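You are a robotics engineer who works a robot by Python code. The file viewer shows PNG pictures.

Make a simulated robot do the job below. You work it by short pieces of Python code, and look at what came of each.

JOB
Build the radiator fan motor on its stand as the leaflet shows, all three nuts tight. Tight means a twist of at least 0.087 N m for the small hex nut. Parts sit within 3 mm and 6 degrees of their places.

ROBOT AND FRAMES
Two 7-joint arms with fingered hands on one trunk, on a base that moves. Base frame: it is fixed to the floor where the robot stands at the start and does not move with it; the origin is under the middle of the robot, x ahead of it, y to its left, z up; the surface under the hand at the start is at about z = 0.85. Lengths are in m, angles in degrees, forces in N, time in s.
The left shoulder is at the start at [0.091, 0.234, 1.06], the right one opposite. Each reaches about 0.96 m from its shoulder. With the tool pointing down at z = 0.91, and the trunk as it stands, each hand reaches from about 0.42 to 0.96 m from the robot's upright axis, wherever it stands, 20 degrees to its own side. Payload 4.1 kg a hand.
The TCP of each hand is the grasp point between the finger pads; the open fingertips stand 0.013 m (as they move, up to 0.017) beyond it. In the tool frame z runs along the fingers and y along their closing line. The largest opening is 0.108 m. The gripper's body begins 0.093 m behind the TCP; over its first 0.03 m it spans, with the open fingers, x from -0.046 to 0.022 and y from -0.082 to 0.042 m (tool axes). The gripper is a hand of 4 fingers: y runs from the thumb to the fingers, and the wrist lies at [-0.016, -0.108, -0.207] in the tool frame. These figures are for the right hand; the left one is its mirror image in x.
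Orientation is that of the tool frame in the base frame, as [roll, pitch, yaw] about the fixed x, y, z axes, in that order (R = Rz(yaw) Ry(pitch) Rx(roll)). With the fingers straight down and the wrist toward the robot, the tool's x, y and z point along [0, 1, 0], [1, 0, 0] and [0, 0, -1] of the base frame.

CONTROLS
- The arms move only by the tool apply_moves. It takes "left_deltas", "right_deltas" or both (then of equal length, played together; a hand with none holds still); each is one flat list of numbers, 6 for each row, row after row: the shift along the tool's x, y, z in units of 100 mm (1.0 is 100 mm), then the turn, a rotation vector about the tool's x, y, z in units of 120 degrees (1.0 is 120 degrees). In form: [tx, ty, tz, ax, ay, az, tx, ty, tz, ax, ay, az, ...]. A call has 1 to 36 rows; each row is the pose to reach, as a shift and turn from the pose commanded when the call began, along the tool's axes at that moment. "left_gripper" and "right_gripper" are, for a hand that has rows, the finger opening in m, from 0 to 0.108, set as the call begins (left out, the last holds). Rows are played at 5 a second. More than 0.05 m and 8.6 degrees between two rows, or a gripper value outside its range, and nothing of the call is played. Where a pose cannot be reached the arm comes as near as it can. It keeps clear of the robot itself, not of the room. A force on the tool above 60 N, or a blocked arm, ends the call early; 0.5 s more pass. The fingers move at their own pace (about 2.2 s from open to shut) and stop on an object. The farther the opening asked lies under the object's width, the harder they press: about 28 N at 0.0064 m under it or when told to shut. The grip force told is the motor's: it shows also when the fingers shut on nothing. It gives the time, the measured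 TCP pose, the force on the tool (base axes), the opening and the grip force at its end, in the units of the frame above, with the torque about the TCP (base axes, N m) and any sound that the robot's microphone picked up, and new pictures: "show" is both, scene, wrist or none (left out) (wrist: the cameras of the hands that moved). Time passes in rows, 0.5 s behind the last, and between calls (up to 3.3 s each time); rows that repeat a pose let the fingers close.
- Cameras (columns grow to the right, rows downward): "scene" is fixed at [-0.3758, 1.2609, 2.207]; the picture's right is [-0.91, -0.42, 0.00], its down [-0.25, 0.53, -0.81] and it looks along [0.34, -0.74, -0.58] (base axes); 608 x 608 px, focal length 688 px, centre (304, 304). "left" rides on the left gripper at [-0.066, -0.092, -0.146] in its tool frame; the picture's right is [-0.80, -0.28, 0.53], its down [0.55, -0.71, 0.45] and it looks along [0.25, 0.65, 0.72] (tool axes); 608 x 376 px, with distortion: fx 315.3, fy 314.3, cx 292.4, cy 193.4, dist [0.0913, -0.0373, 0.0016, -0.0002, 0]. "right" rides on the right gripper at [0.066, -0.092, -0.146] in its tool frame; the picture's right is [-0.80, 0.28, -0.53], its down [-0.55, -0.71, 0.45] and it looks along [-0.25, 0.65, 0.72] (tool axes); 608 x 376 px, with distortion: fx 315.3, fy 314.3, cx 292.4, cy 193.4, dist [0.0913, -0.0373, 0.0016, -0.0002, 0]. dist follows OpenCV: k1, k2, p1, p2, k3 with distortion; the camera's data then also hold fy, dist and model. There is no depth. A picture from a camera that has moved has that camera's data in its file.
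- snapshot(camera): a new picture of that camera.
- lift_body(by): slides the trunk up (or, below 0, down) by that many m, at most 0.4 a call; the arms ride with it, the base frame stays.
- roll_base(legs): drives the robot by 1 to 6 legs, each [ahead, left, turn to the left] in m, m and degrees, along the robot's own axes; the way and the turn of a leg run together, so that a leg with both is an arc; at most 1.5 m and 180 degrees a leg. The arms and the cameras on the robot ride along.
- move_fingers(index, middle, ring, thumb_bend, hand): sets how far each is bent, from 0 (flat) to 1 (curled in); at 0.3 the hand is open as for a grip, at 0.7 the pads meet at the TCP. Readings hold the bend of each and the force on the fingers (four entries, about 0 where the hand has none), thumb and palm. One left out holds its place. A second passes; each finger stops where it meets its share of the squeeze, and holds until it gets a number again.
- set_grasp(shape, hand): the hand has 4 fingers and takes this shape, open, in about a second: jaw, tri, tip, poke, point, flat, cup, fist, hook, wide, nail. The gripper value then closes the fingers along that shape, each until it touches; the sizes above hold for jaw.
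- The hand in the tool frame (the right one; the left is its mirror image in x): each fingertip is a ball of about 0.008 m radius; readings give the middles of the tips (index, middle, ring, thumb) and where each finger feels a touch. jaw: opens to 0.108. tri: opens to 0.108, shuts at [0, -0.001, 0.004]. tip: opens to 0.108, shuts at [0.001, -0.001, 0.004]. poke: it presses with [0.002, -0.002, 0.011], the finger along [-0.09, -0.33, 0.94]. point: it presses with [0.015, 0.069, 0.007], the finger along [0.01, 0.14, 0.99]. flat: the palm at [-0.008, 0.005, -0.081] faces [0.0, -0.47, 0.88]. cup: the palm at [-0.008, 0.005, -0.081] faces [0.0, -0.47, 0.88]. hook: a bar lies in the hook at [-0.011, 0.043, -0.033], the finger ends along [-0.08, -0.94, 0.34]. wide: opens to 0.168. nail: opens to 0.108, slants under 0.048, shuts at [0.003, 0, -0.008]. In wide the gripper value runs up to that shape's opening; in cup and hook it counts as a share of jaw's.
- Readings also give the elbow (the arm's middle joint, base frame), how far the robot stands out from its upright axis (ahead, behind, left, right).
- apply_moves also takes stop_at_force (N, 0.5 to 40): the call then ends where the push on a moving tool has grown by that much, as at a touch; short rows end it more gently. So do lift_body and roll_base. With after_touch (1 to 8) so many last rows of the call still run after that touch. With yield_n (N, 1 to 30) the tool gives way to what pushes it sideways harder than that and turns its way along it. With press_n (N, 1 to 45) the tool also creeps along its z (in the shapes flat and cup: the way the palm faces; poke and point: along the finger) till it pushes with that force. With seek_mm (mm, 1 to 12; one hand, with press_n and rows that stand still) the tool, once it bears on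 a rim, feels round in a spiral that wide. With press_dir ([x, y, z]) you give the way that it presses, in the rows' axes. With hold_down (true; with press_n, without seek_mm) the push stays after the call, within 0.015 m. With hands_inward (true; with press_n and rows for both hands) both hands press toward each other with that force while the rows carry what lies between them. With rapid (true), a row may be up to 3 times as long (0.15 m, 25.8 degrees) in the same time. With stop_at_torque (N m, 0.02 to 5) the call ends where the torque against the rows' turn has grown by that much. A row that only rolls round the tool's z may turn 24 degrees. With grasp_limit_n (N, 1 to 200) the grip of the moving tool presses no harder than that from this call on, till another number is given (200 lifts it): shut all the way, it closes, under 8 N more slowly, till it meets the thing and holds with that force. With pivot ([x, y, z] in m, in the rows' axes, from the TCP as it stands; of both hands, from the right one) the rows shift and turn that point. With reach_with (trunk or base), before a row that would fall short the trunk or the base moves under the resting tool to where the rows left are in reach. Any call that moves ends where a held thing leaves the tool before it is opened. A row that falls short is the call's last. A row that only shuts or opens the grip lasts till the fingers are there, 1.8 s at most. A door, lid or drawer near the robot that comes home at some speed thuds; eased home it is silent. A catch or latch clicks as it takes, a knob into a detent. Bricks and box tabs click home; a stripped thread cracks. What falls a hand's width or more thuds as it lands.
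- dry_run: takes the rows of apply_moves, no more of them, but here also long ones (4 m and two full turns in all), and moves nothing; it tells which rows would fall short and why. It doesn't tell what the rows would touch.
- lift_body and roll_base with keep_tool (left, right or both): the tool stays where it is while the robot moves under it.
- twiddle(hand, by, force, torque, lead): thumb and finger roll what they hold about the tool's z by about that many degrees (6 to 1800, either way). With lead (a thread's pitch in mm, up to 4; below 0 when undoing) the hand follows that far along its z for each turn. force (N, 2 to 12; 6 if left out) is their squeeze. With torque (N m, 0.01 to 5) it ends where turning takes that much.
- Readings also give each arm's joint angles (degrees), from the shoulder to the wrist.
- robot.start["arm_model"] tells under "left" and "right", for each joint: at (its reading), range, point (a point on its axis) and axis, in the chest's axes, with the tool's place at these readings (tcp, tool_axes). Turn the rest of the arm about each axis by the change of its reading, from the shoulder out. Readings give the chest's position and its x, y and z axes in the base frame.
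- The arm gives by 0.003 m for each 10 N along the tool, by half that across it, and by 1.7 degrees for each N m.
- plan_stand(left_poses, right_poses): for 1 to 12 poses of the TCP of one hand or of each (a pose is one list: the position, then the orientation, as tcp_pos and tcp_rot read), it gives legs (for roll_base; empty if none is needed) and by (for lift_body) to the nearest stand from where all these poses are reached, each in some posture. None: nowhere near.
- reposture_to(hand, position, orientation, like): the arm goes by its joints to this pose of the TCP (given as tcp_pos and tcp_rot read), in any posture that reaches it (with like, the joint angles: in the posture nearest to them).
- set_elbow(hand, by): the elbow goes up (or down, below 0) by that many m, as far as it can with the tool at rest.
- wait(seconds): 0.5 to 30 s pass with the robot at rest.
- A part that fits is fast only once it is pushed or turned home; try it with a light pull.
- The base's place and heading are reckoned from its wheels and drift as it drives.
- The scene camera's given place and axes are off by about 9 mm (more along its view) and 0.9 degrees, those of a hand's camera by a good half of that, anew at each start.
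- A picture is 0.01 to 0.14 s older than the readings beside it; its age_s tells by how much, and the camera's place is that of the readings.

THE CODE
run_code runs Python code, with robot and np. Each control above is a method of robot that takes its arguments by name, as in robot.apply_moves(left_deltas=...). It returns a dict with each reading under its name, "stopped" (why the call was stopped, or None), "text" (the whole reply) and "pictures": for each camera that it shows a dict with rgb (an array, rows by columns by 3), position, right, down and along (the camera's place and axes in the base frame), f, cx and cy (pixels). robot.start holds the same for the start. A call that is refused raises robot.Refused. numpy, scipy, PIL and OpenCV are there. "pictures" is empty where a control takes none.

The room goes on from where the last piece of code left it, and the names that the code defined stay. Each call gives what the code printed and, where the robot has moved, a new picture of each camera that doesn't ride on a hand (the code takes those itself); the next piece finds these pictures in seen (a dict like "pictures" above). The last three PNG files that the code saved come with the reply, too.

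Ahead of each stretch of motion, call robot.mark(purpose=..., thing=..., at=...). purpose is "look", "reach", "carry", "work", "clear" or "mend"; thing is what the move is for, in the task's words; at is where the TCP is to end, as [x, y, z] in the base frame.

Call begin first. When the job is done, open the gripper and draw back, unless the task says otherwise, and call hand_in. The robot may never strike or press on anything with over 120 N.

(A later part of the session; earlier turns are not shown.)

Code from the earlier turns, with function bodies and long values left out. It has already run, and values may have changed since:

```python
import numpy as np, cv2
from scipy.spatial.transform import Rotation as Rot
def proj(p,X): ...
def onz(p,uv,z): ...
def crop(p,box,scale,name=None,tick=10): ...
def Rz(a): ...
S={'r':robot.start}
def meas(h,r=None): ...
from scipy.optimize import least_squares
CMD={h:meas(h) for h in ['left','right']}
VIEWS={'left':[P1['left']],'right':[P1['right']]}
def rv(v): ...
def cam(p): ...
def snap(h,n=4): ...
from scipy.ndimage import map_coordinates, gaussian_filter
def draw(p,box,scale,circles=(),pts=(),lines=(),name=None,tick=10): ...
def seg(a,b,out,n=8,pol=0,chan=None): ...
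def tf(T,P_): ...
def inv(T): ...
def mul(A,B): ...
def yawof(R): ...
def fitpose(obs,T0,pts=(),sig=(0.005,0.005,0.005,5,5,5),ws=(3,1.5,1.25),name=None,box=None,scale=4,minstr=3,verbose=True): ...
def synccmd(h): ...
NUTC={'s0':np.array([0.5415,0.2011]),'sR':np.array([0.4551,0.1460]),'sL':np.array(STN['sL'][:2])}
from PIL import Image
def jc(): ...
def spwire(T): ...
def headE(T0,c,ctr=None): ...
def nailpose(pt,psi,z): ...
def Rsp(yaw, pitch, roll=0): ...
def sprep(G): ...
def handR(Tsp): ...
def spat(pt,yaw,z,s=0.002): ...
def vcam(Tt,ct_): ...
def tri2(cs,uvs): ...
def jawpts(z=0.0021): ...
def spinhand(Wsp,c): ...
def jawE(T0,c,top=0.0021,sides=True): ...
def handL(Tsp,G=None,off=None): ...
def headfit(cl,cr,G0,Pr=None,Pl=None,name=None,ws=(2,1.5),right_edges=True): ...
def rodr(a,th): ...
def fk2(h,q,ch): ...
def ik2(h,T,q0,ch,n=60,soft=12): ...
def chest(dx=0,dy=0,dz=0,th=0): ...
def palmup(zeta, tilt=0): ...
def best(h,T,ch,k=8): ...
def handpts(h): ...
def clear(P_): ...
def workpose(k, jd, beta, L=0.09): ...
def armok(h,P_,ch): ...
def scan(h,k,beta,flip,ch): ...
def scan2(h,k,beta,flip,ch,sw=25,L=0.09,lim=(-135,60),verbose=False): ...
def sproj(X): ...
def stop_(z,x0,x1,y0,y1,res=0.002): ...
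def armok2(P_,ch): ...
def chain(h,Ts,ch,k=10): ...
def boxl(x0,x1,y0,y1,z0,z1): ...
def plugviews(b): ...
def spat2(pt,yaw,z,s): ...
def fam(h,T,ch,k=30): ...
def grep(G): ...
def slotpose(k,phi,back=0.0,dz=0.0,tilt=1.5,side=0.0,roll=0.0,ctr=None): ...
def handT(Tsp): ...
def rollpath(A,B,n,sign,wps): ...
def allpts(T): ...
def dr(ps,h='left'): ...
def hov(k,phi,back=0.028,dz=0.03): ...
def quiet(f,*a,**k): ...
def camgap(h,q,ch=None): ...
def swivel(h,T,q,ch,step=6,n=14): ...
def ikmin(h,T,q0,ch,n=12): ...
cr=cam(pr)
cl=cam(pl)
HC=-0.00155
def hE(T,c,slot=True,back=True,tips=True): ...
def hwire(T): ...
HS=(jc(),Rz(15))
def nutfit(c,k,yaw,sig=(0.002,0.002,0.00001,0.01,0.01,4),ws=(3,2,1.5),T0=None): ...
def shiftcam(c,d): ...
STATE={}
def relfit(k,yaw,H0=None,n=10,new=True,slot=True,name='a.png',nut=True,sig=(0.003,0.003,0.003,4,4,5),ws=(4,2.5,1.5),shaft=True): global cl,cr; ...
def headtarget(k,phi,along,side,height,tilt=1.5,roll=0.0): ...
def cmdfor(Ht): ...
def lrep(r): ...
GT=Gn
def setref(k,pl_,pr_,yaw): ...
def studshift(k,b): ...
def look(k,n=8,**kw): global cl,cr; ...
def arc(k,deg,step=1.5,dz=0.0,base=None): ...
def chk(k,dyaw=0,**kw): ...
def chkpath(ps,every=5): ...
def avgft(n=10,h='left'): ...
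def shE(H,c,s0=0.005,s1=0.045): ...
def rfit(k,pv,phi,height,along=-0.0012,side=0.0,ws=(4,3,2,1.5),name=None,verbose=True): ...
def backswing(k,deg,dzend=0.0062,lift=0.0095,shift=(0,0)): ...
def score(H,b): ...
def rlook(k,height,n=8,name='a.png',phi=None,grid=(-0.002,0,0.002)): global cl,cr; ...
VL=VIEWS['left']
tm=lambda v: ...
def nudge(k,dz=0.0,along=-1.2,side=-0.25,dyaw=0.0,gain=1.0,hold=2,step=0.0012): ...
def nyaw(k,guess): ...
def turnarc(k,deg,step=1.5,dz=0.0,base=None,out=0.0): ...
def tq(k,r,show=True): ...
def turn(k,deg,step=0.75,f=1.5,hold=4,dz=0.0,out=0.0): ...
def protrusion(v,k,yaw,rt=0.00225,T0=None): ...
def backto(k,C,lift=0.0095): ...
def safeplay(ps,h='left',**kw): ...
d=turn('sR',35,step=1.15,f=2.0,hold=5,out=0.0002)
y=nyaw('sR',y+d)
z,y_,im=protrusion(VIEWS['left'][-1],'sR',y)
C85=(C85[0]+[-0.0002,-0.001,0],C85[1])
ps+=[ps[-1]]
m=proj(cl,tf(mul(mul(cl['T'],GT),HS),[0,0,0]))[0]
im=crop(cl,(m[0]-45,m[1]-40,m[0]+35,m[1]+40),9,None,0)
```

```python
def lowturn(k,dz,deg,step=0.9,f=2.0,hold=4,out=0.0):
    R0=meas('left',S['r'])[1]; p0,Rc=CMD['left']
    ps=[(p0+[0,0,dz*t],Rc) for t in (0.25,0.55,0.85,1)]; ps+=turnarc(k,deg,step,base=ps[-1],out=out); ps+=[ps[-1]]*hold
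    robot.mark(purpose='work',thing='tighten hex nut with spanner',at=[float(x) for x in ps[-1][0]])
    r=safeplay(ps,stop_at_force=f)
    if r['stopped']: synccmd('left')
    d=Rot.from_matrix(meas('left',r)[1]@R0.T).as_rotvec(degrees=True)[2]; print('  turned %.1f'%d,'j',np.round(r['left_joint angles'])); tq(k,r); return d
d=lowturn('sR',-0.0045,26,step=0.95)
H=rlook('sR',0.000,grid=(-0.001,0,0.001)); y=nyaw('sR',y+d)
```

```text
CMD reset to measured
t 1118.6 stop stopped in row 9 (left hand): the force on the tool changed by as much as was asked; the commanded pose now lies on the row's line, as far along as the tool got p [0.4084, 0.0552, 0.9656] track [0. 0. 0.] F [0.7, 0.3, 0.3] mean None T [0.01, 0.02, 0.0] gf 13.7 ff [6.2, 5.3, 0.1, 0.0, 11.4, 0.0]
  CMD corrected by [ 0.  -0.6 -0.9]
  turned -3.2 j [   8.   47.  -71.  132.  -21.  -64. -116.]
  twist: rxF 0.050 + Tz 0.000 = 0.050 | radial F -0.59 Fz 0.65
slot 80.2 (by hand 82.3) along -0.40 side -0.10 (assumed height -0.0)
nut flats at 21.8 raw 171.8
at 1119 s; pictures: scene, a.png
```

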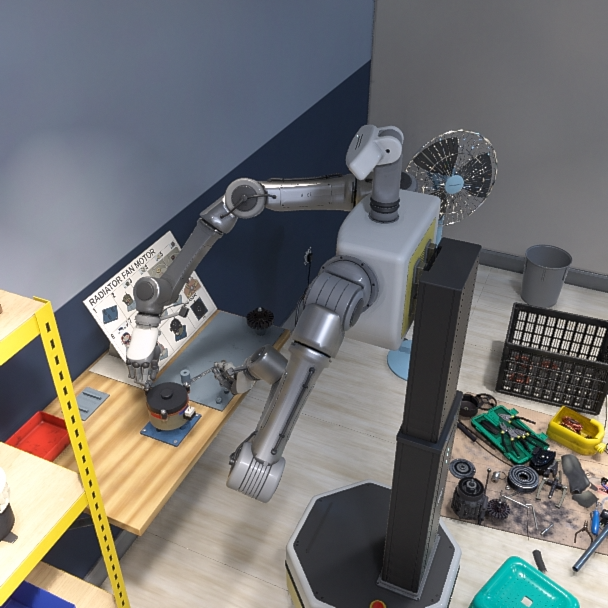

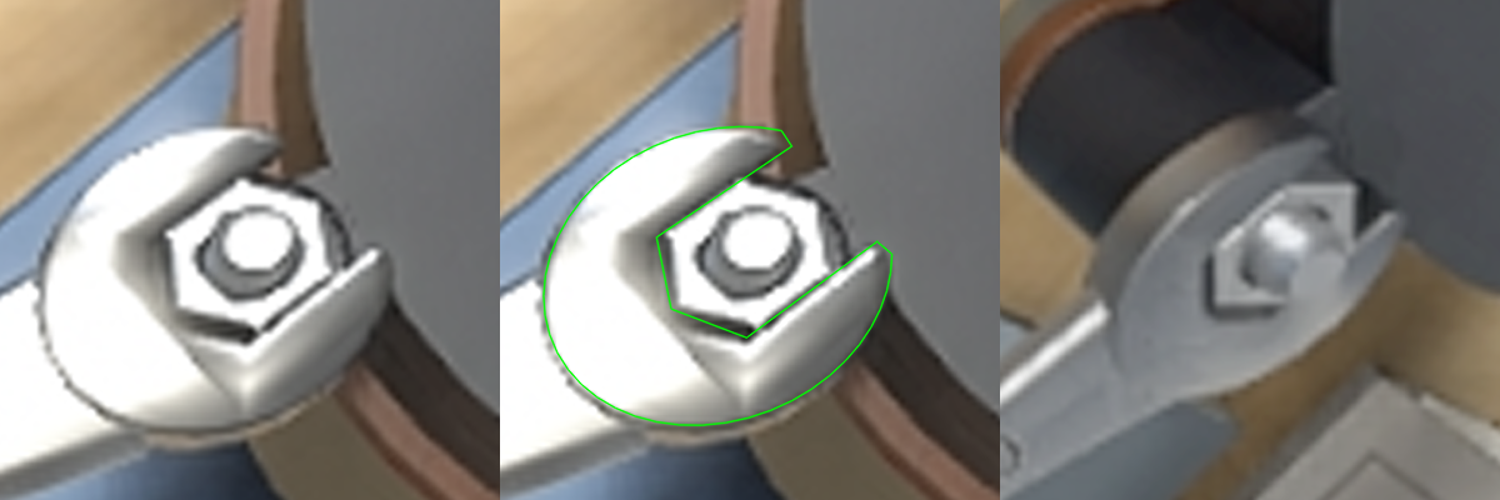

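```python
d=turn('sR',14,step=0.55,f=2.0,hold=8,out=0.0003,dz=0.0005)
H=rlook('sR',0.000,grid=(-0.001,0,0.001)); y=nyaw('sR',y+d)
```

```text
t 1125.9 stop None p [0.387, 0.07, 0.9648] track [-0.5  1.6 -0.4] F [-0.3, -1.4, 0.2] mean [-0.55, -0.7, -0.17] T [-0.02, 0.01, 0.01] gf 13.8 ff [5.8, 5.1, 0.0, 0.0, 10.7, 0.0]
  turned -14.7 j [   9.   59.  -73.  133.  -18.  -47. -120.]
  twist: rxF 0.006 + Tz 0.010 = 0.016 | radial F 0.89 Fz 0.18
slot 64.5 (by hand 67.6) along -1.80 side -0.36 (assumed height 0.0)
nut flats at 10.0 raw 160.0
at 1126 s; pictures: scene, a.png
```

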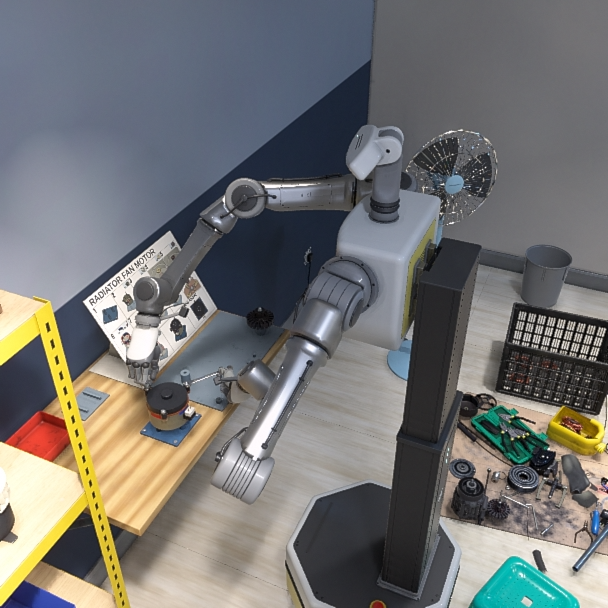

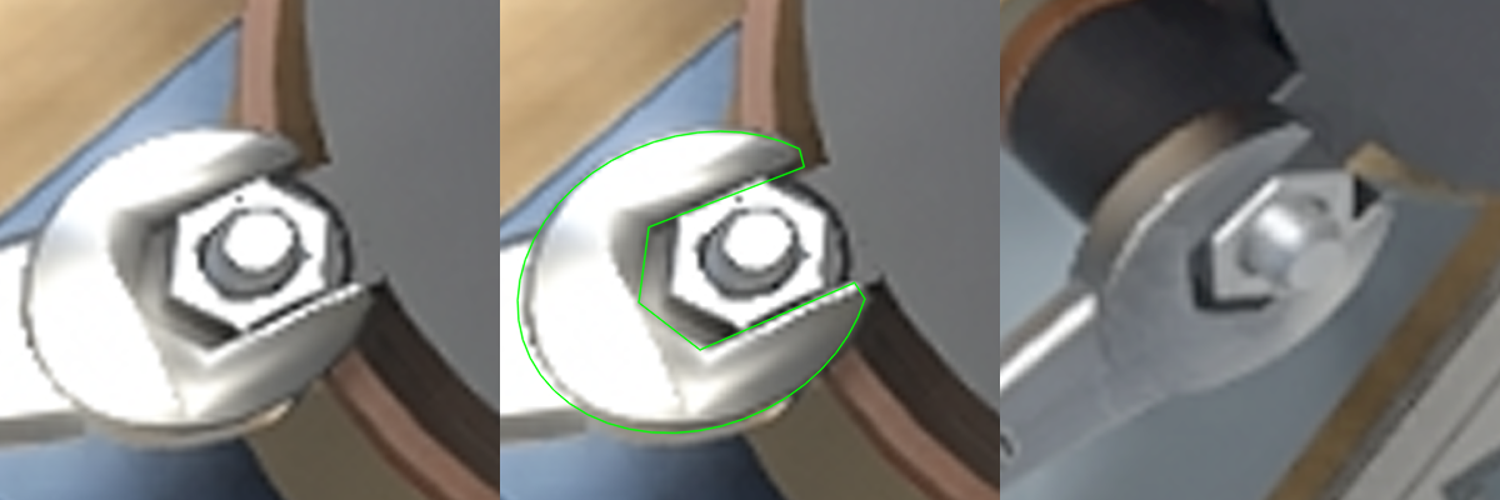

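```python
d=turn('sR',22,step=0.8,f=2.0,hold=8,out=0.0)
H=rlook('sR',0.000,grid=(-0.001,0,0.001)); y=nyaw('sR',y+d)
```

```text
t 1133.6 stop None p [0.365, 0.1006, 0.9646] track [ 1.7  1.3 -0.6] F [-0.4, -0.7, -0.3] mean [-0.27, -0.3, -0.29] T [0.01, 0.01, 0.01] gf 13.8 ff [6.7, 5.1, 0.1, 0.0, 11.4, 0.1]
  turned -21.8 j [  17.   75.  -80.  130.  -12.  -18. -130.]
  twist: rxF 0.015 + Tz 0.010 = 0.025 | radial F 0.38 Fz 0.06
slot 43.3 (by hand 45.8) along -0.75 side -0.42 (assumed height 0.0)
nut flats at 47.7 raw 137.7
at 1134 s; pictures: scene, a.png
```

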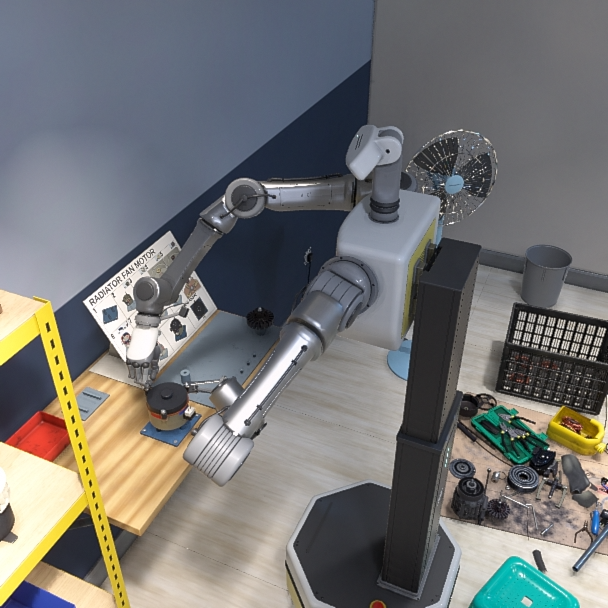

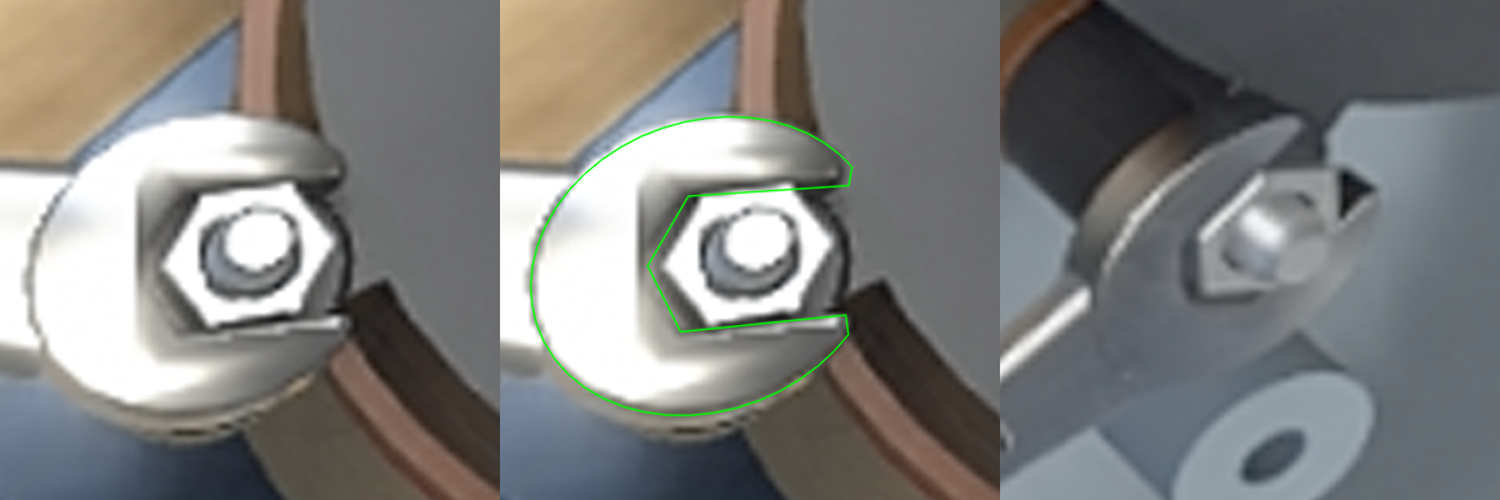

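```python
d=turn('sR',20.5,step=0.75,f=2.0,hold=8,out=0.0)
H=rlook('sR',0.000,grid=(-0.001,0,0.001)); y=nyaw('sR',y+d)
z,y_,im=protrusion(VIEWS['left'][-1],'sR',y); print('protrusion %.2f'%(z*1000),y_)
```

```text
t 1141.3 stop None p [0.3528, 0.1358, 0.9648] track [ 0.   1.4 -0.4] F [-0.9, 0.3, -0.6] mean [0.08, -0.27, -0.26] T [0.0, 0.01, 0.01] gf 14.0 ff [6.1, 5.4, 0.1, 0.0, 11.0, 0.0]
  turned -20.5 j [  39.   82. -101.  120.  -10.    8. -137.]
  twist: rxF 0.028 + Tz 0.010 = 0.038 | radial F -0.05 Fz 0.09
slot 23.2 (by hand 25.3) along -0.84 side -0.32 (assumed height 0.0)
nut flats at 24.9 raw 114.9
protrusion 4.15 115.59055648986488
at 1141 s; pictures: scene, a.png
```

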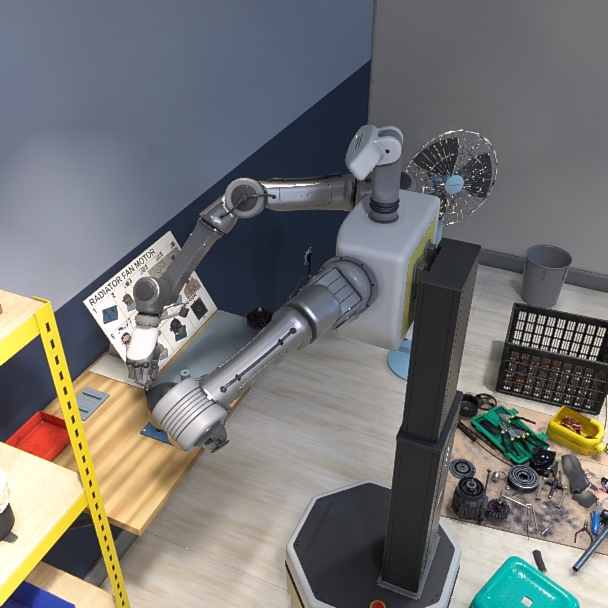

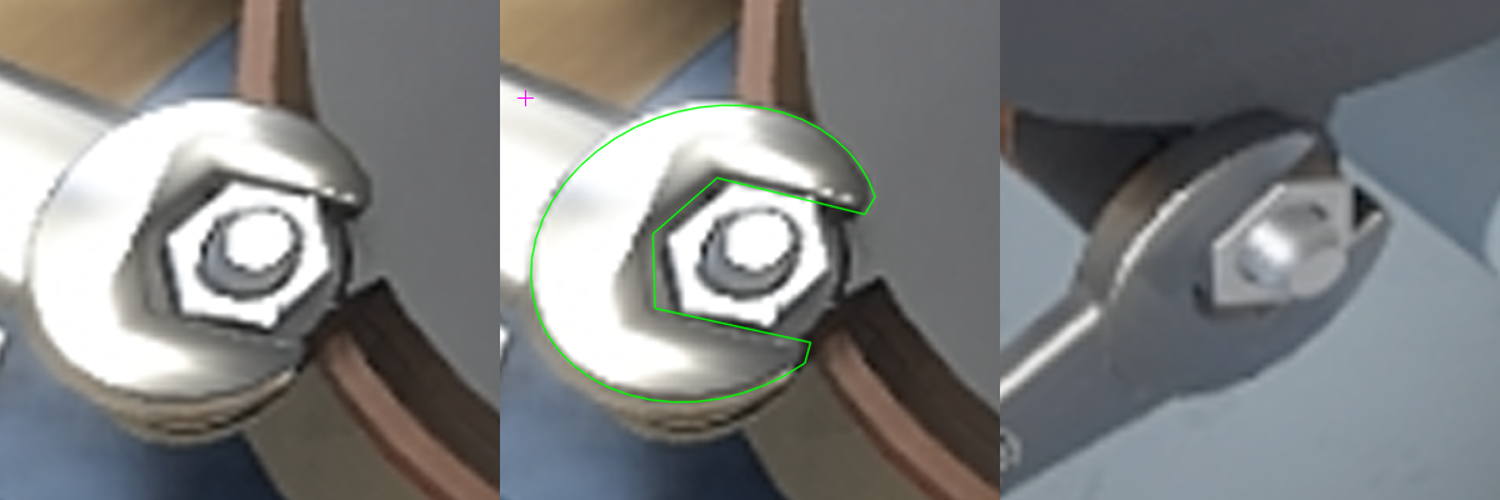

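```python
sel=[[i for i,v in enumerate(VL) if abs(tm(v)-t)<0.06][0] for t in (1059.1,1092.5,1113.1,1141.3)]; print(sel)
snap('left',16); sel[-1]=len(VL)-1
ims=[];ims2=[]; res=[]
for i in sel:
    z,y_,im=protrusion(VL[i],'sR',25); print(i,round(y_,1),'protrusion %.2f'%(z*1000)); ims.append(im)
# rectify each on the plane of the nut top, aligned on the hex
def nutT(v,k,yaw):
    c=cam(v); best=None
    T0=(np.r_[NUTC[k],0.9624],Rz(yaw)); o=tf(inv(T0),c['position'])[0]; E=[]
    for j in range(6):
        a=Rz(60*j-30)@[0.00577,0,0]; b=Rz(60*j+30)@[0.00577,0,0]; n=Rz(60*j)@[1.,0,0]
        if (o[:2]/np.linalg.norm(o[:2]))@n[:2]<-0.8: continue
        a,b=a+(b-a)*0.15,b+(a-b)*0.15; e=seg(a,b,n,5); e['pol']=-1; E.append(e)
    g=cv2.GaussianBlur(c['rgb'].astype(np.float32).mean(2),(0,0),0.6)
    def sc(T):
        s=0
        for ed in E:
            uv=proj(c,tf(T,ed['P'])); o=proj(c,tf(T,ed['P']+ed['O']))-uv; t=proj(c,tf(T,ed['P']+ed['T']))-uv; t/=np.linalg.norm(t,axis=1,keepdims=True); n=np.c_[-t[:,1],t[:,0]]; n*=np.sign((n*o).sum(1))[:,None]
            f=lambda q:map_coordinates(g,[q[:,1],q[:,0]],order=1); s+=np.clip(f(uv-0.7*n)-f(uv+0.7*n),-30,30).sum()
        return s
    T=max([(T0[0]+[x,y,0],T0[1]) for x in np.arange(-0.003,0.0031,0.0005) for y in np.arange(-0.003,0.0031,0.0005)],key=sc)
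    return c,fitpose([(c,E)],T,sig=(0.002,0.002,1e-5,0.01,0.01,4),ws=(1.25,1.0),verbose=False,minstr=4)
def sideview(c,T,half=0.009,n=400):
    d=c['position']-T[0]; d/=np.linalg.norm(d); up=np.array([0,0,1.])-d*d[2]; up/=np.linalg.norm(up); rt=np.cross(up,d)
    s=np.linspace(-half,half,n); X,Y=np.meshgrid(s,-s); P_=T[0]+X.reshape(-1,1)*rt+Y.reshape(-1,1)*up; uv=proj(c,P_).astype(np.float32)
    return cv2.remap(np.ascontiguousarray(c['rgb']),uv[:,0].reshape(n,n),uv[:,1].reshape(n,n),cv2.INTER_CUBIC),np.degrees(np.arcsin(d[2]))
prof=[]
for i in sel:
    c,T=nutT(VL[i],'sR',25-90+60); im,el=sideview(c,T); print(i,'elev %.1f'%el,yawof(T[1])); ims2.append((255*(im/255.)**0.6).astype(np.uint8)); prof.append(im[:,170:230].astype(float).mean((1,2)))
out=np.hstack(ims2)
for yy in range(40,400,40): out[yy,::4]=(0,255,0)
Image.fromarray(out).save('a.png')
```

```text
[238, 246, 250, 255]
238 26.0 protrusion 4.20
246 22.4 protrusion 4.40
250 24.4 protrusion 4.25
256 26.9 protrusion 3.95
238 elev 37.6 -3.4841883378213265
246 elev 37.8 -2.751875764035332
250 elev 37.3 -5.159035415760112
256 elev 37.8 -4.352010488473185
at 1141 s; pictures: a.png
```

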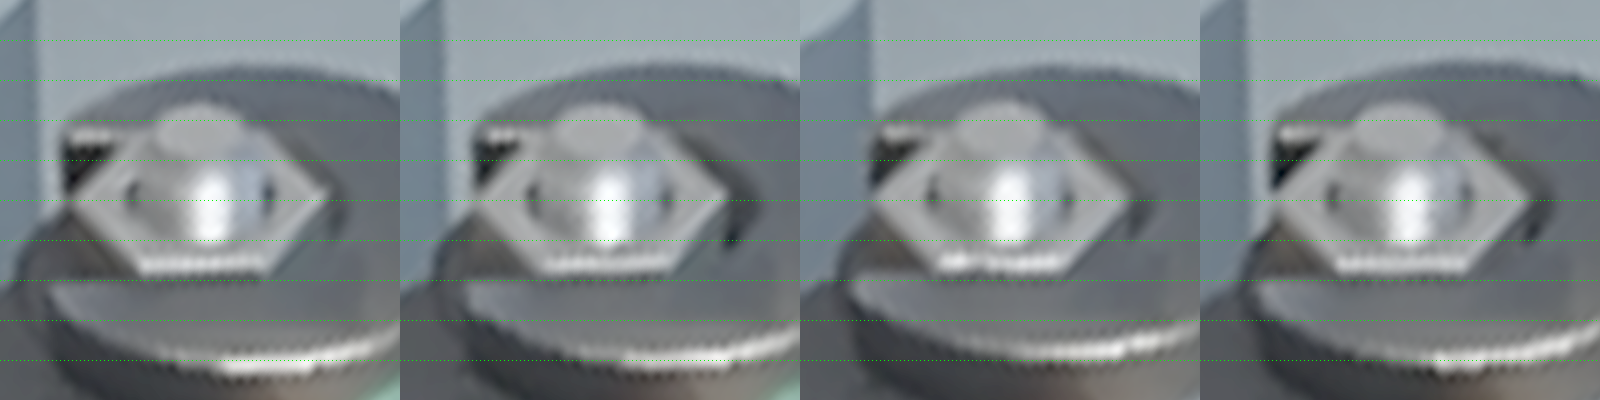

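```python
def reg(A,B,mask):
    A=cv2.GaussianBlur(A.astype(np.float32).mean(2),(0,0),3); B=cv2.GaussianBlur(B.astype(np.float32).mean(2),(0,0),3); yy,xx=np.nonzero(mask); yy=yy[::3]; xx=xx[::3]
    a=A[yy,xx]; a=(a-a.mean())/a.std()
    def res(d):
        b=map_coordinates(B,[yy+d[1],xx+d[0]],order=1); return (b-b.mean())/b.std()-a
    s=least_squares(res,[0.3,0.3],diff_step=0.05,x_scale=1.0,jac='3-point'); 
    from scipy.optimize import minimize
    s=minimize(lambda d:(res(d)**2).mean(),[0,0],method='Nelder-Mead',options=dict(initial_simplex=[[0,0],[2,0],[0,2]],xatol=0.02)); return s.x.round(1),round(s.fun,3)
mt=np.zeros((400,400),bool); mt[88:135,150:250]=1
mn=np.zeros((400,400),bool); mn[250:285,150:260]=1; mn[180:250,70:125]=1; mn[180:250,285:320]=1
for j in (1,2,3):
    a,b=reg(ims2[0],ims2[j],mt),reg(ims2[0],ims2[j],mn); print(j,a,b,'protrusion change mm %.2f'%((b[0][1]-a[0][1])/17.6))
# the same at the 45-degree views and at the 62-degree views
for grp,yw in (((1050.4,1052.0,1085.3,1133.6),15),((1043.1,1075.8,1105.4,1125.9),35)):
    I=[]
    for t in grp:
        v=[v for v in VL if abs(tm(v)-t)<0.06][0]; c,T=nutT(v,'sR',v['reading']['left_tcp_rot'][2]+196.5+1-90); I.append((255*(sideview(c,T)[0]/255.)**0.6).astype(np.uint8))
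    for j in (1,2,3):
        a,b=reg(I[0],I[j],mt),reg(I[0],I[j],mn); print(grp[j],a,b,'protrusion change mm %.2f'%((b[0][1]-a[0][1])/17.6))
    out=np.vstack([out,np.hstack(I)])
for yy in range(40,len(out),40): out[yy,::4]=(0,255,0)
Image.fromarray(out).save('a.png')
```

```text
1 (array([ 0.8, -0.5]), np.float64(0.01)) (array([0.6, 0.3]), np.float64(0.079)) protrusion change mm 0.05
2 (array([ 1.9, -2.5]), np.float64(0.014)) (array([ 0.3, -0.5]), np.float64(0.1)) protrusion change mm 0.11
3 (array([-0.8, -1.5]), np.float64(0.012)) (array([0.7, 0.3]), np.float64(0.069)) protrusion change mm 0.10
1052.0 (array([ 1.4, -1.2]), np.float64(0.053)) (array([0. , 1.8]), np.float64(0.103)) protrusion change mm 0.17
1085.3 (array([-0.8, -2.5]), np.float64(0.048)) (array([-0.4,  0.5]), np.float64(0.106)) protrusion change mm 0.17
1133.6 (array([ 1.3, -1. ]), np.float64(0.116)) (array([1.1, 3.2]), np.float64(0.174)) protrusion change mm 0.24
1075.8 (array([ 1.1, 12. ]), np.float64(1.039)) (array([-4.2, 10.4]), np.float64(0.633)) protrusion change mm -0.09
1105.4 (array([0.3, 9.5]), np.float64(0.922)) (array([-4.3,  9.4]), np.float64(0.659)) protrusion change mm -0.01
1125.9 (array([ 3. , 11.9]), np.float64(0.947)) (array([-3.9,  9.4]), np.float64(0.712)) protrusion change mm -0.14
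at 1141 s; pictures: a.png
```

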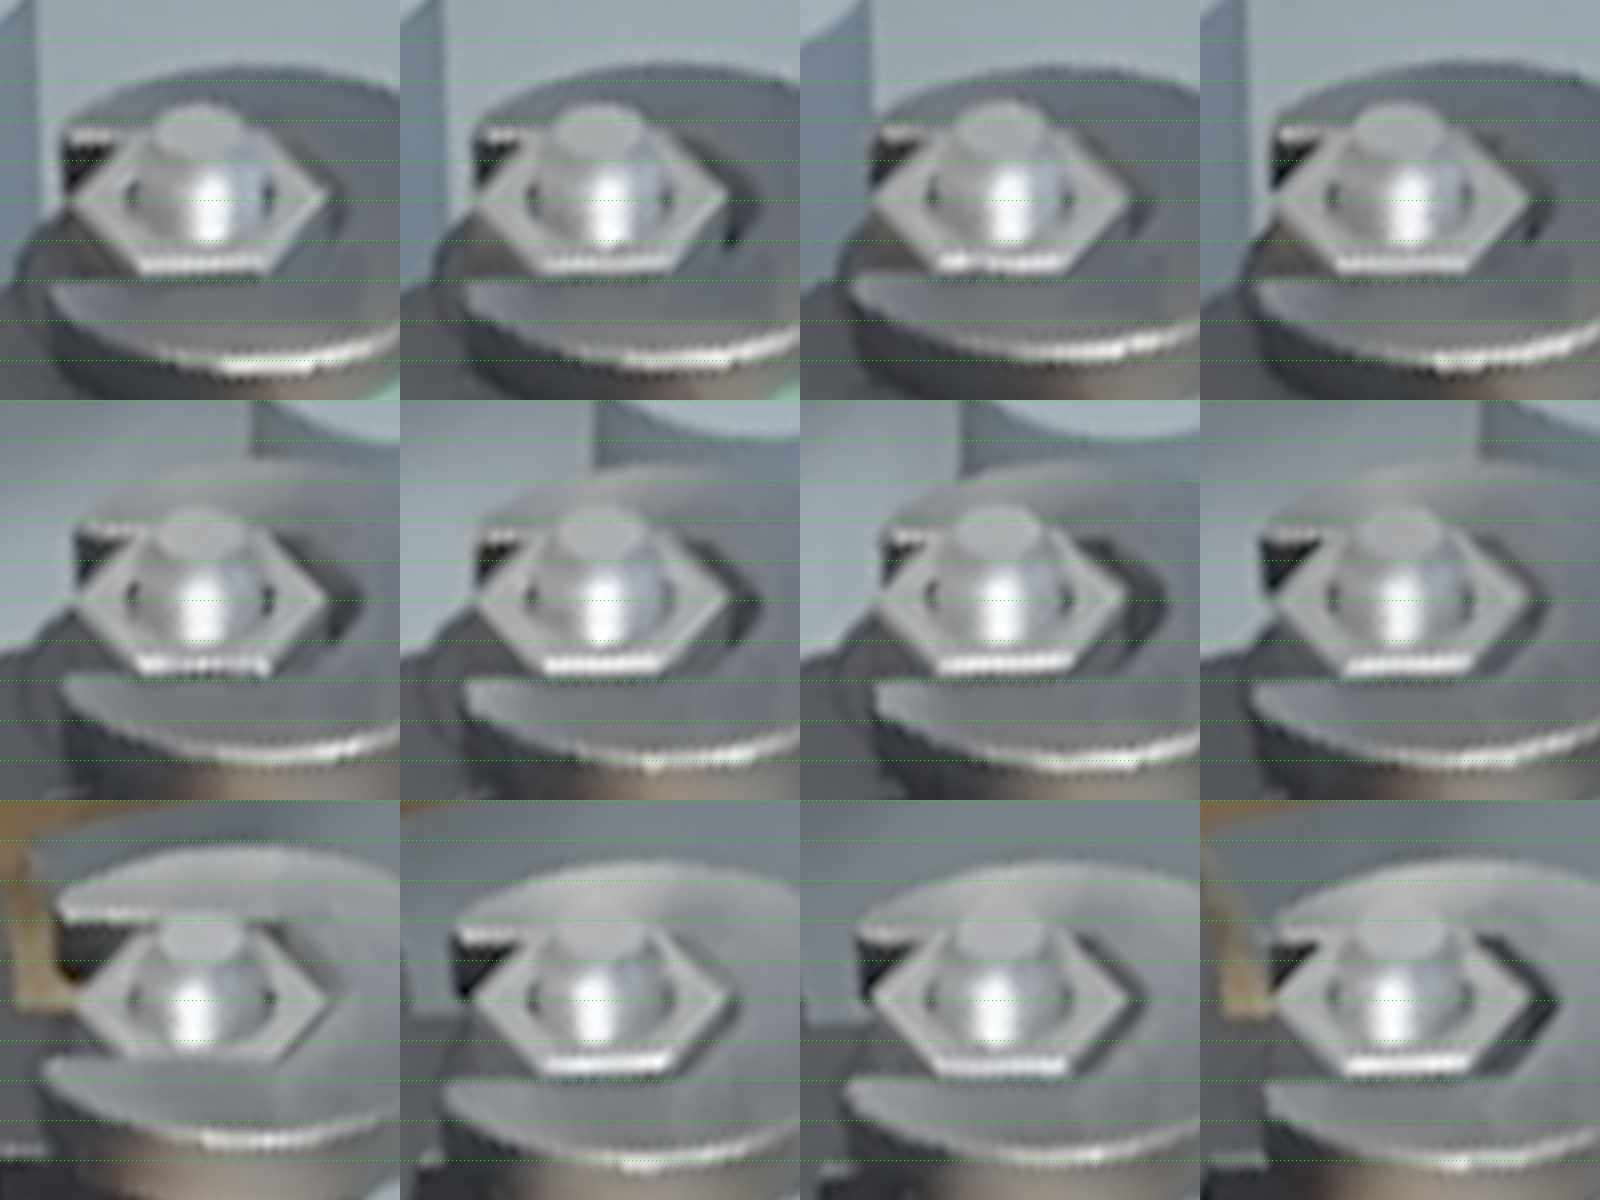

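```python
def backswing(k,deg,dzend=0.0062,lift=0.015,shift=(0,0)):
    p0,R0=CMD['left']; c=np.r_[NUTC[k],0]; ps=[(p0+[0,0,z*lift],R0) for z in (0.15,0.4,0.7,0.92,1.0)]
    n=int(np.ceil(deg/7.5))+1; w=np.ones(n); w[0]=0.5; w[-1]=0.45; f=np.cumsum(w)/w.sum()
    for t in f:
        Q=Rz(deg*t); z=lift if t<0.85 else lift+(dzend-lift)*(t-0.85)/0.15*0.3
        ps.append((c+Q@(p0-c)+[shift[0]*t,shift[1]*t,z],Q@R0))
    if dzend<lift-0.004: ps.append((ps[-1][0]*[1,1,0]+[0,0,(ps[-1][0][2]+p0[2]+dzend)/2-0.0005],ps[-1][1]))
    ps.append((ps[-1][0]*[1,1,0]+[0,0,p0[2]+dzend],ps[-1][1])); return ps
def backto(k,C,lift=0.015):
    p0,R0=CMD['left']; c=np.r_[NUTC[k],0]; deg=Rot.from_matrix(C[1]@R0.T).as_rotvec(degrees=True)[2]; assert 20<deg<130 and np.linalg.norm(C[0]-p0)<0.2
    e=c+Rz(deg)@(p0-c); ps=backswing(k,deg,dzend=C[0][2]-p0[2],lift=lift,shift=(C[0]-e)[:2]); n=len(ps)
    dR=Rot.from_matrix(C[1]@ps[-1][1].T).as_rotvec()
    return [(p,rv(dR*max(0,(i-4)/(n-5)))@R_) for i,(p,R_) in enumerate(ps)]
ps=backto('sR',(C85[0]*[1,1,0]+[0,0,0.979],C85[1]))
robot.mark(purpose='work',thing='reset spanner on hex nut',at=[float(x) for x in ps[-1][0]])
r=safeplay(ps)
H=rlook('sR',0.0135,grid=(-0.002,-0.001,0,0.001)); y=nyaw('sR',y)
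v=snap('left',16); c,T=nutT(v,'sR',y); im,el=sideview(c,T,0.013,578)
c0,T0=nutT(VL[221],'sR',21); im0,el0=sideview(c0,T0,0.013,578); print(el,el0)
out=(255*(np.hstack([im0,im])/255.)**0.55).astype(np.uint8)
for yy in range(49,len(out),40): out[yy,::4]=(0,255,0)
Image.fromarray(out).save('b.png')
```

```text
t 1144.8 stop None p [0.4127, 0.055, 0.9796] track [0.9 2.  0.6] F [0.2, -0.5, -0.5] mean None T [-0.07, 0.0, 0.0] gf 14.0 ff [6.8, 5.1, 0.1, 0.1, 11.4, 0.0]
slot 81.8 (by hand 85.0) along -1.19 side -1.39 (assumed height 13.5)
nut flats at 28.1 raw 118.1
40.87623833013787 36.72883184746851
at 1145 s; pictures: scene, a.png, b.png
```

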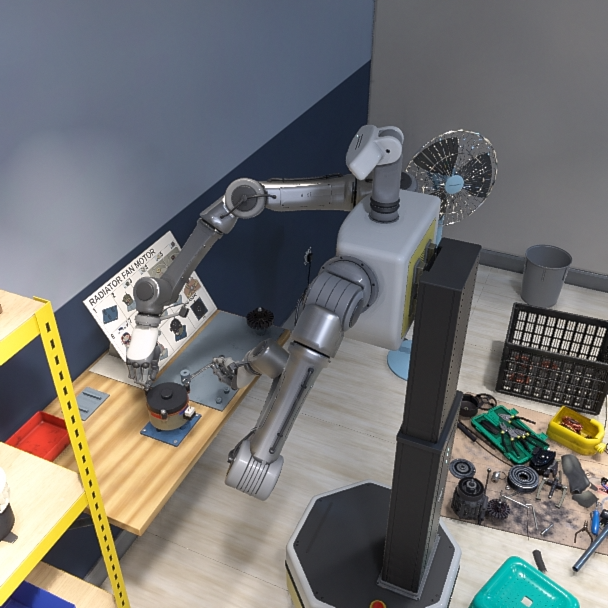

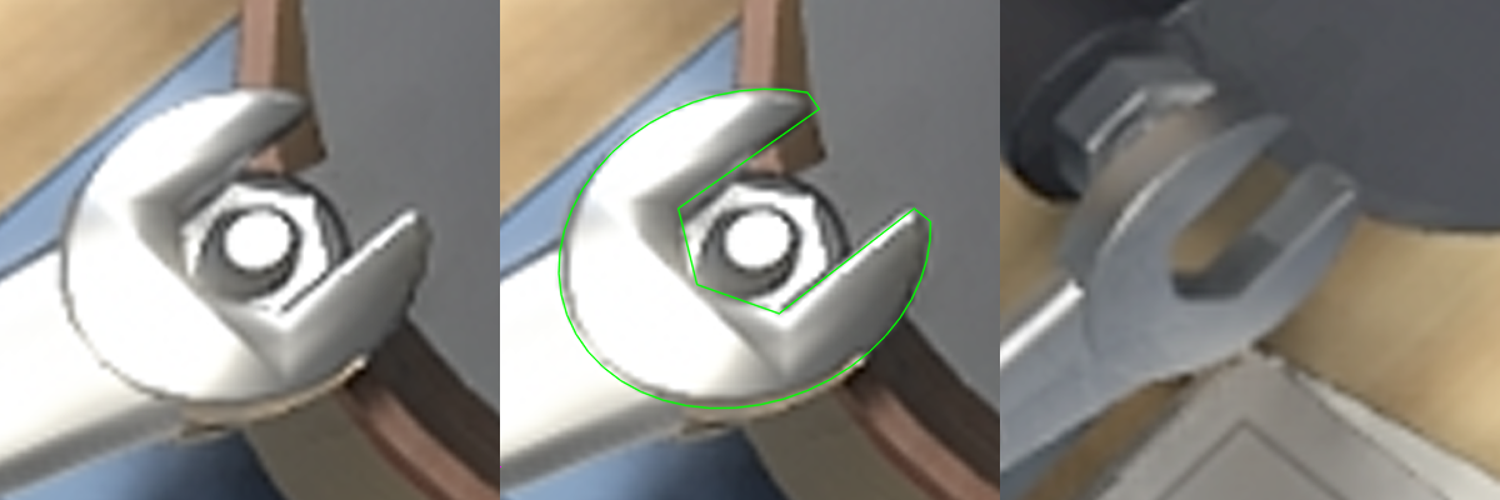

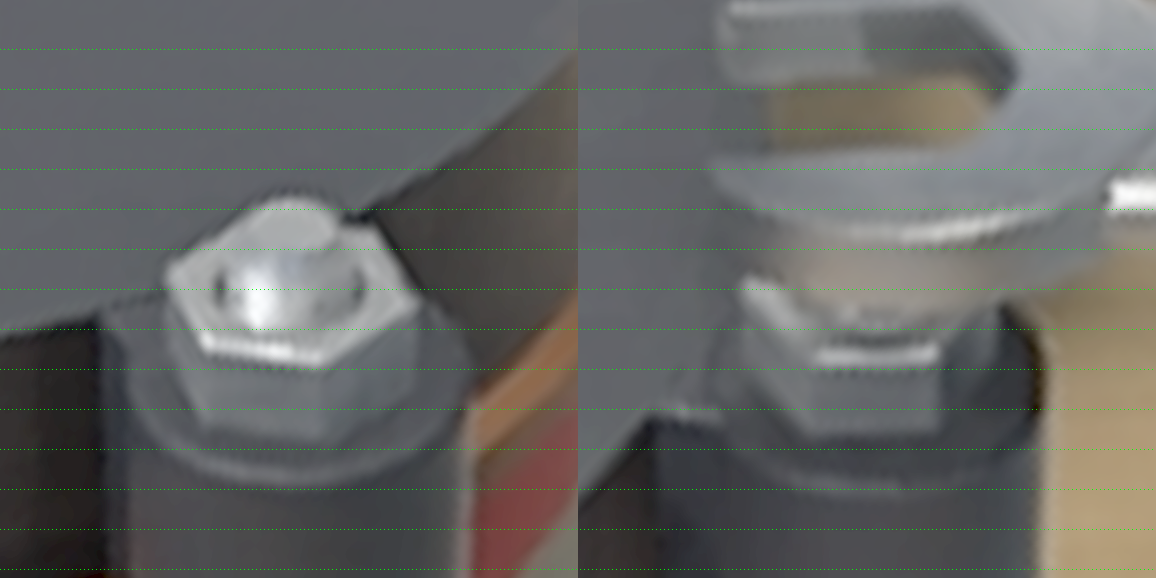

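```python
r=nudge('sR',dz=-0.009,along=-1.3,side=-0.5,dyaw=1.5,hold=1,step=0.003)
H=rlook('sR',0.005,grid=(-0.002,-0.001,0,0.001))
```

```text
moved [-0.9  0.  -9. ]
t 1146.5 stop None p [0.4135, 0.0523, 0.9703] track [0.1 0.4 0.3] F [0.0, -0.1, 0.2] mean None T [0.02, -0.01, -0.02] gf 14.4 ff [6.3, 5.0, 0.0, 0.0, 10.9, 0.0]
slot 84.9 (by hand 86.1) along -1.22 side 0.89 (assumed height 5.0)
at 1147 s; pictures: scene, a.png
```

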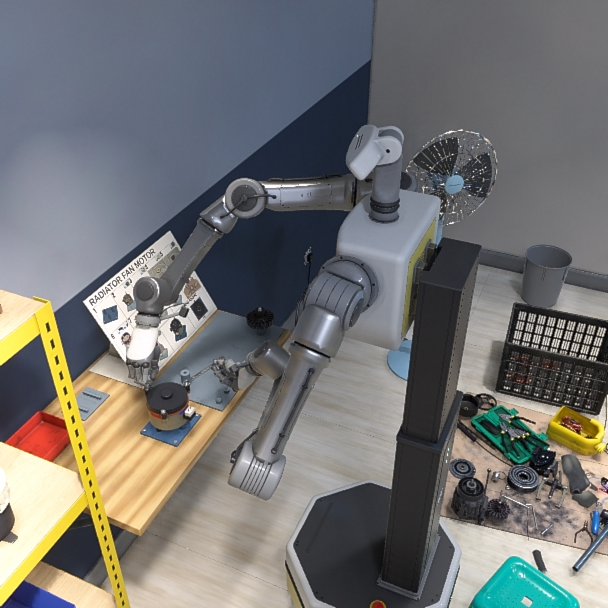

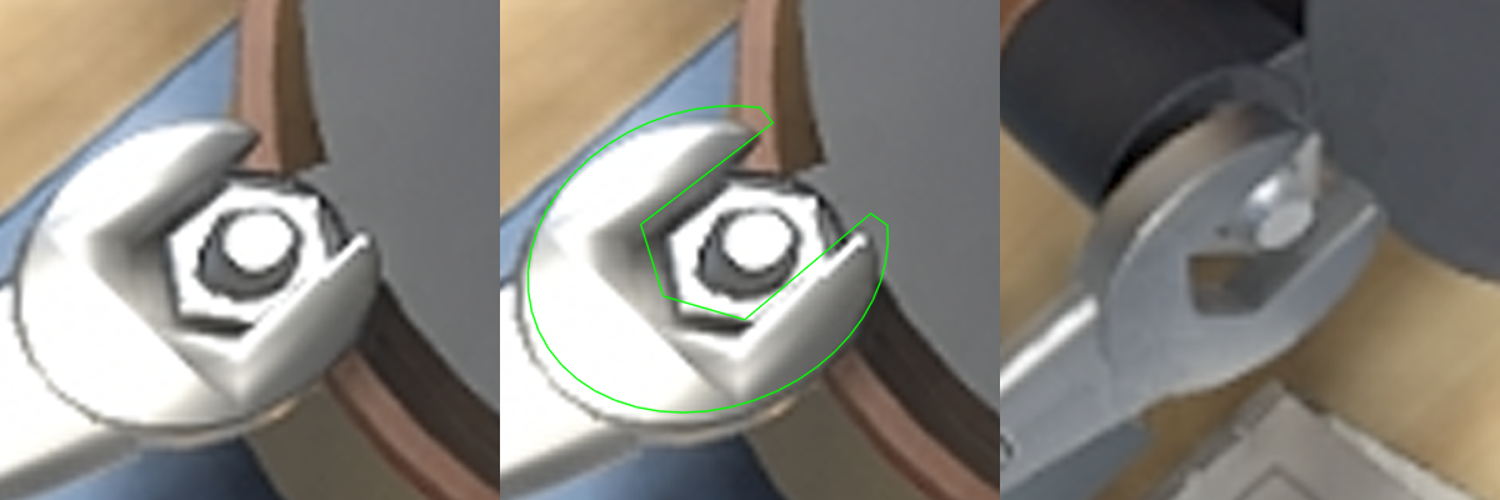

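```python
_a=np.radians(np.r_[42:140:4,215:320:4]); _P=np.c_[HC+0.0112*np.cos(_a),0.0112*np.sin(_a)]; _N=np.c_[np.cos(_a),np.sin(_a)]
_s=np.linspace(-0.002,0.006,10); _P2=np.r_[np.c_[_s,0*_s+0.0053],np.c_[_s,0*_s-0.0053]]; _N2=np.r_[np.c_[0*_s,0*_s-1],np.c_[0*_s,0*_s+1]]
def gfit(k,pv,phi,height,c0=(-0.0012,0),rng=0.003,dph=(-3,0,3),slotw=0.0):
    c=cam(pv); ref=STATE['ref',k]; d,e=studshift(k,c); NR=onz(c,np.array([proj(ref['b'],ref['NR'])[0]+d]),0.9624)[0]; ctr=np.r_[NUTC[k],0.9624]; b=shiftcam(c,ctr-NR)
    g=cv2.GaussianBlur(b['rgb'].astype(np.float32),(0,0),0.5); best=(-1e9,)
    def sc(al,sd,ph):
        H=headtarget(k,ph,al,sd,height,0,0); P_=np.c_[_P,np.full(len(_P),0.0018)]; N_=np.c_[_N,0*_a]*0.00045
        ui=proj(b,tf(H,P_-N_)); uo=proj(b,tf(H,P_+N_)); f=lambda q:np.stack([map_coordinates(g[...,j],[q[:,1],q[:,0]],order=1) for j in range(3)],1)
        return np.clip((f(ui)-f(uo)).mean(1),-40,90).sum()
    G=[(al,sd,phi+dp) for al in c0[0]+np.arange(-rng,rng+1e-6,0.0005) for sd in c0[1]+np.arange(-rng,rng+1e-6,0.0005) for dp in (0,)]
    x0=max(G,key=lambda x:sc(*x))
    from scipy.optimize import minimize
    s=minimize(lambda x:-sc(x[0]/1000,x[1]/1000,phi),[x0[0]*1000,x0[1]*1000],method='Nelder-Mead',options=dict(initial_simplex=np.array([[0,0],[.3,0],[0,.3]])+[x0[0]*1000,x0[1]*1000],xatol=0.02))
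    H=headtarget(k,phi,s.x[0]/1000,s.x[1]/1000,height,0,0); m=proj(b,ctr)[0]; w=40*0.18/np.linalg.norm(b['position']-ctr); bx=(m[0]-w,m[1]-w,m[0]+w,m[1]+w)
    return H,b,cv2.resize(draw(b,bx,200/w,lines=hwire(H)[:1],tick=0),(400,400)),s.x
V=VIEWS['right']; ims=[]
for t,hh in [(1024.1,.0046),(1025.6,.0046),(1027.1,.0037),(1029.2,.002),(1066.6,.0046),(1068.3,.004),(1070.4,.0025),(1096.0,.004),(1097.8,.003),(1116.4,.0035),(1118.6,0),(1146.5,.0046)]:
    v=[v for v in V if abs(tm(v)-t)<0.06][-1]; H,b,im,x=gfit('sR',v,v['reading']['left_tcp_rot'][2]+195,hh); print(t,x.round(2)); ims.append(im)
Image.fromarray(np.vstack([np.hstack(ims[i:i+4]) for i in (0,4,8)]).astype(np.uint8)).save('a.png')
```

```text
1024.1 [-0.45  1.94]
1025.6 [-1.21  0.8 ]
1027.1 [-1.6  -0.16]
1029.2 [-1.03 -0.3 ]
1066.6 [-2.39 -2.14]
1068.3 [-0.4  -0.25]
1070.4 [-0.18 -0.01]
1096.0 [ 0.23 -0.14]
1097.8 [ 0.23 -0.09]
1116.4 [-0.79 -0.08]
1118.6 [-0.22 -0.03]
1146.5 [-1.88  0.61]
at 1147 s; pictures: a.png
```

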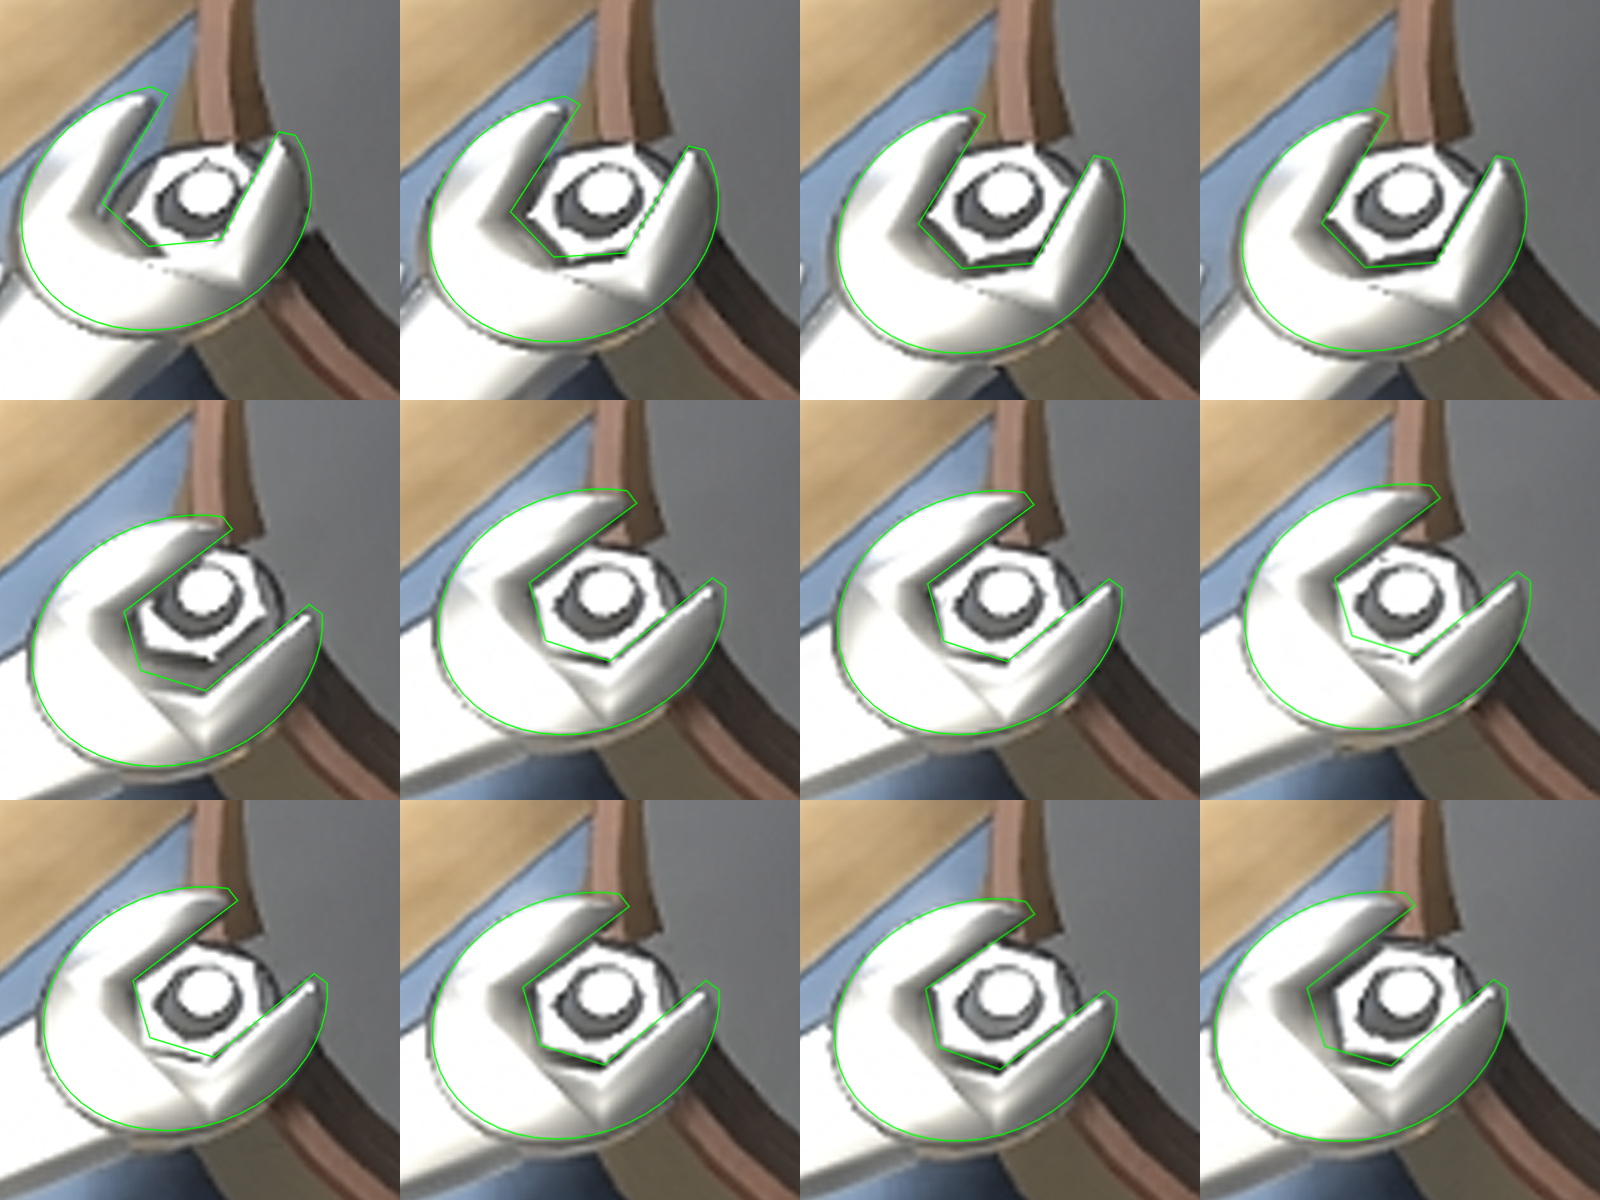

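```python
def rlook(k,height,n=8,name='a.png',phi=None,c0=(-0.0012,0),rng=0.003,**kw):
    global cl,cr
    STATE['cmd']=CMD['left']; cl=cam(snap('left',4)); pv=snap('right',n); cr=cam(pv)
    phi=phi if phi is not None else (S['r']['left_tcp_rot'][2]+195)%360
    H,b,im,x=gfit(k,pv,phi,height,c0,rng); STATE['H']=H; STATE['b']=b
    q=np.r_[x,height*1000]; print('slot (by hand) %.1f along %.2f side %.2f (assumed height %.1f)'%(phi,q[0],q[1],q[2])); STATE['rel']=(q,phi)
    ctr=np.r_[NUTC[k],0.9624]; m=proj(b,ctr)[0]; w=40*0.18/np.linalg.norm(b['position']-ctr); bx=(m[0]-w,m[1]-w,m[0]+w,m[1]+w); i0=cv2.resize(crop(b,bx,200/w,None,0),(400,400))
    m=proj(cl,tf(mul(mul(cl['T'],GT),HS),[0,0,0]))[0]; w=36; i2=cv2.resize(crop(cl,(m[0]-w,m[1]-w,m[0]+w,m[1]+w),200/w,None,0),(400,400)); i2=255*(i2/255.)**0.7
    Image.fromarray(np.hstack([i0,im,i2]).astype(np.uint8)).resize((1350,450),Image.BICUBIC).save(name); return H
STATE['rel']=(np.array([-1.88,0.61,4.6]),85)
r=nudge('sR',dz=-0.002,along=-1.0,side=-0.3,hold=1,step=0.001)
H=rlook('sR',0.0035)
```

```text
moved [ 1.   0.8 -2. ]
t 1148.0 stop None p [0.4141, 0.051, 0.9688] track [-0.2 -1.7  0.8] F [0.2, 0.1, -0.3] mean None T [-0.01, 0.0, -0.01] gf 14.5 ff [6.3, 5.2, 0.0, 0.0, 11.3, 0.1]
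slot (by hand) 84.7 along -0.98 side 0.33 (assumed height 3.5)
at 1148 s; pictures: scene, a.png
```

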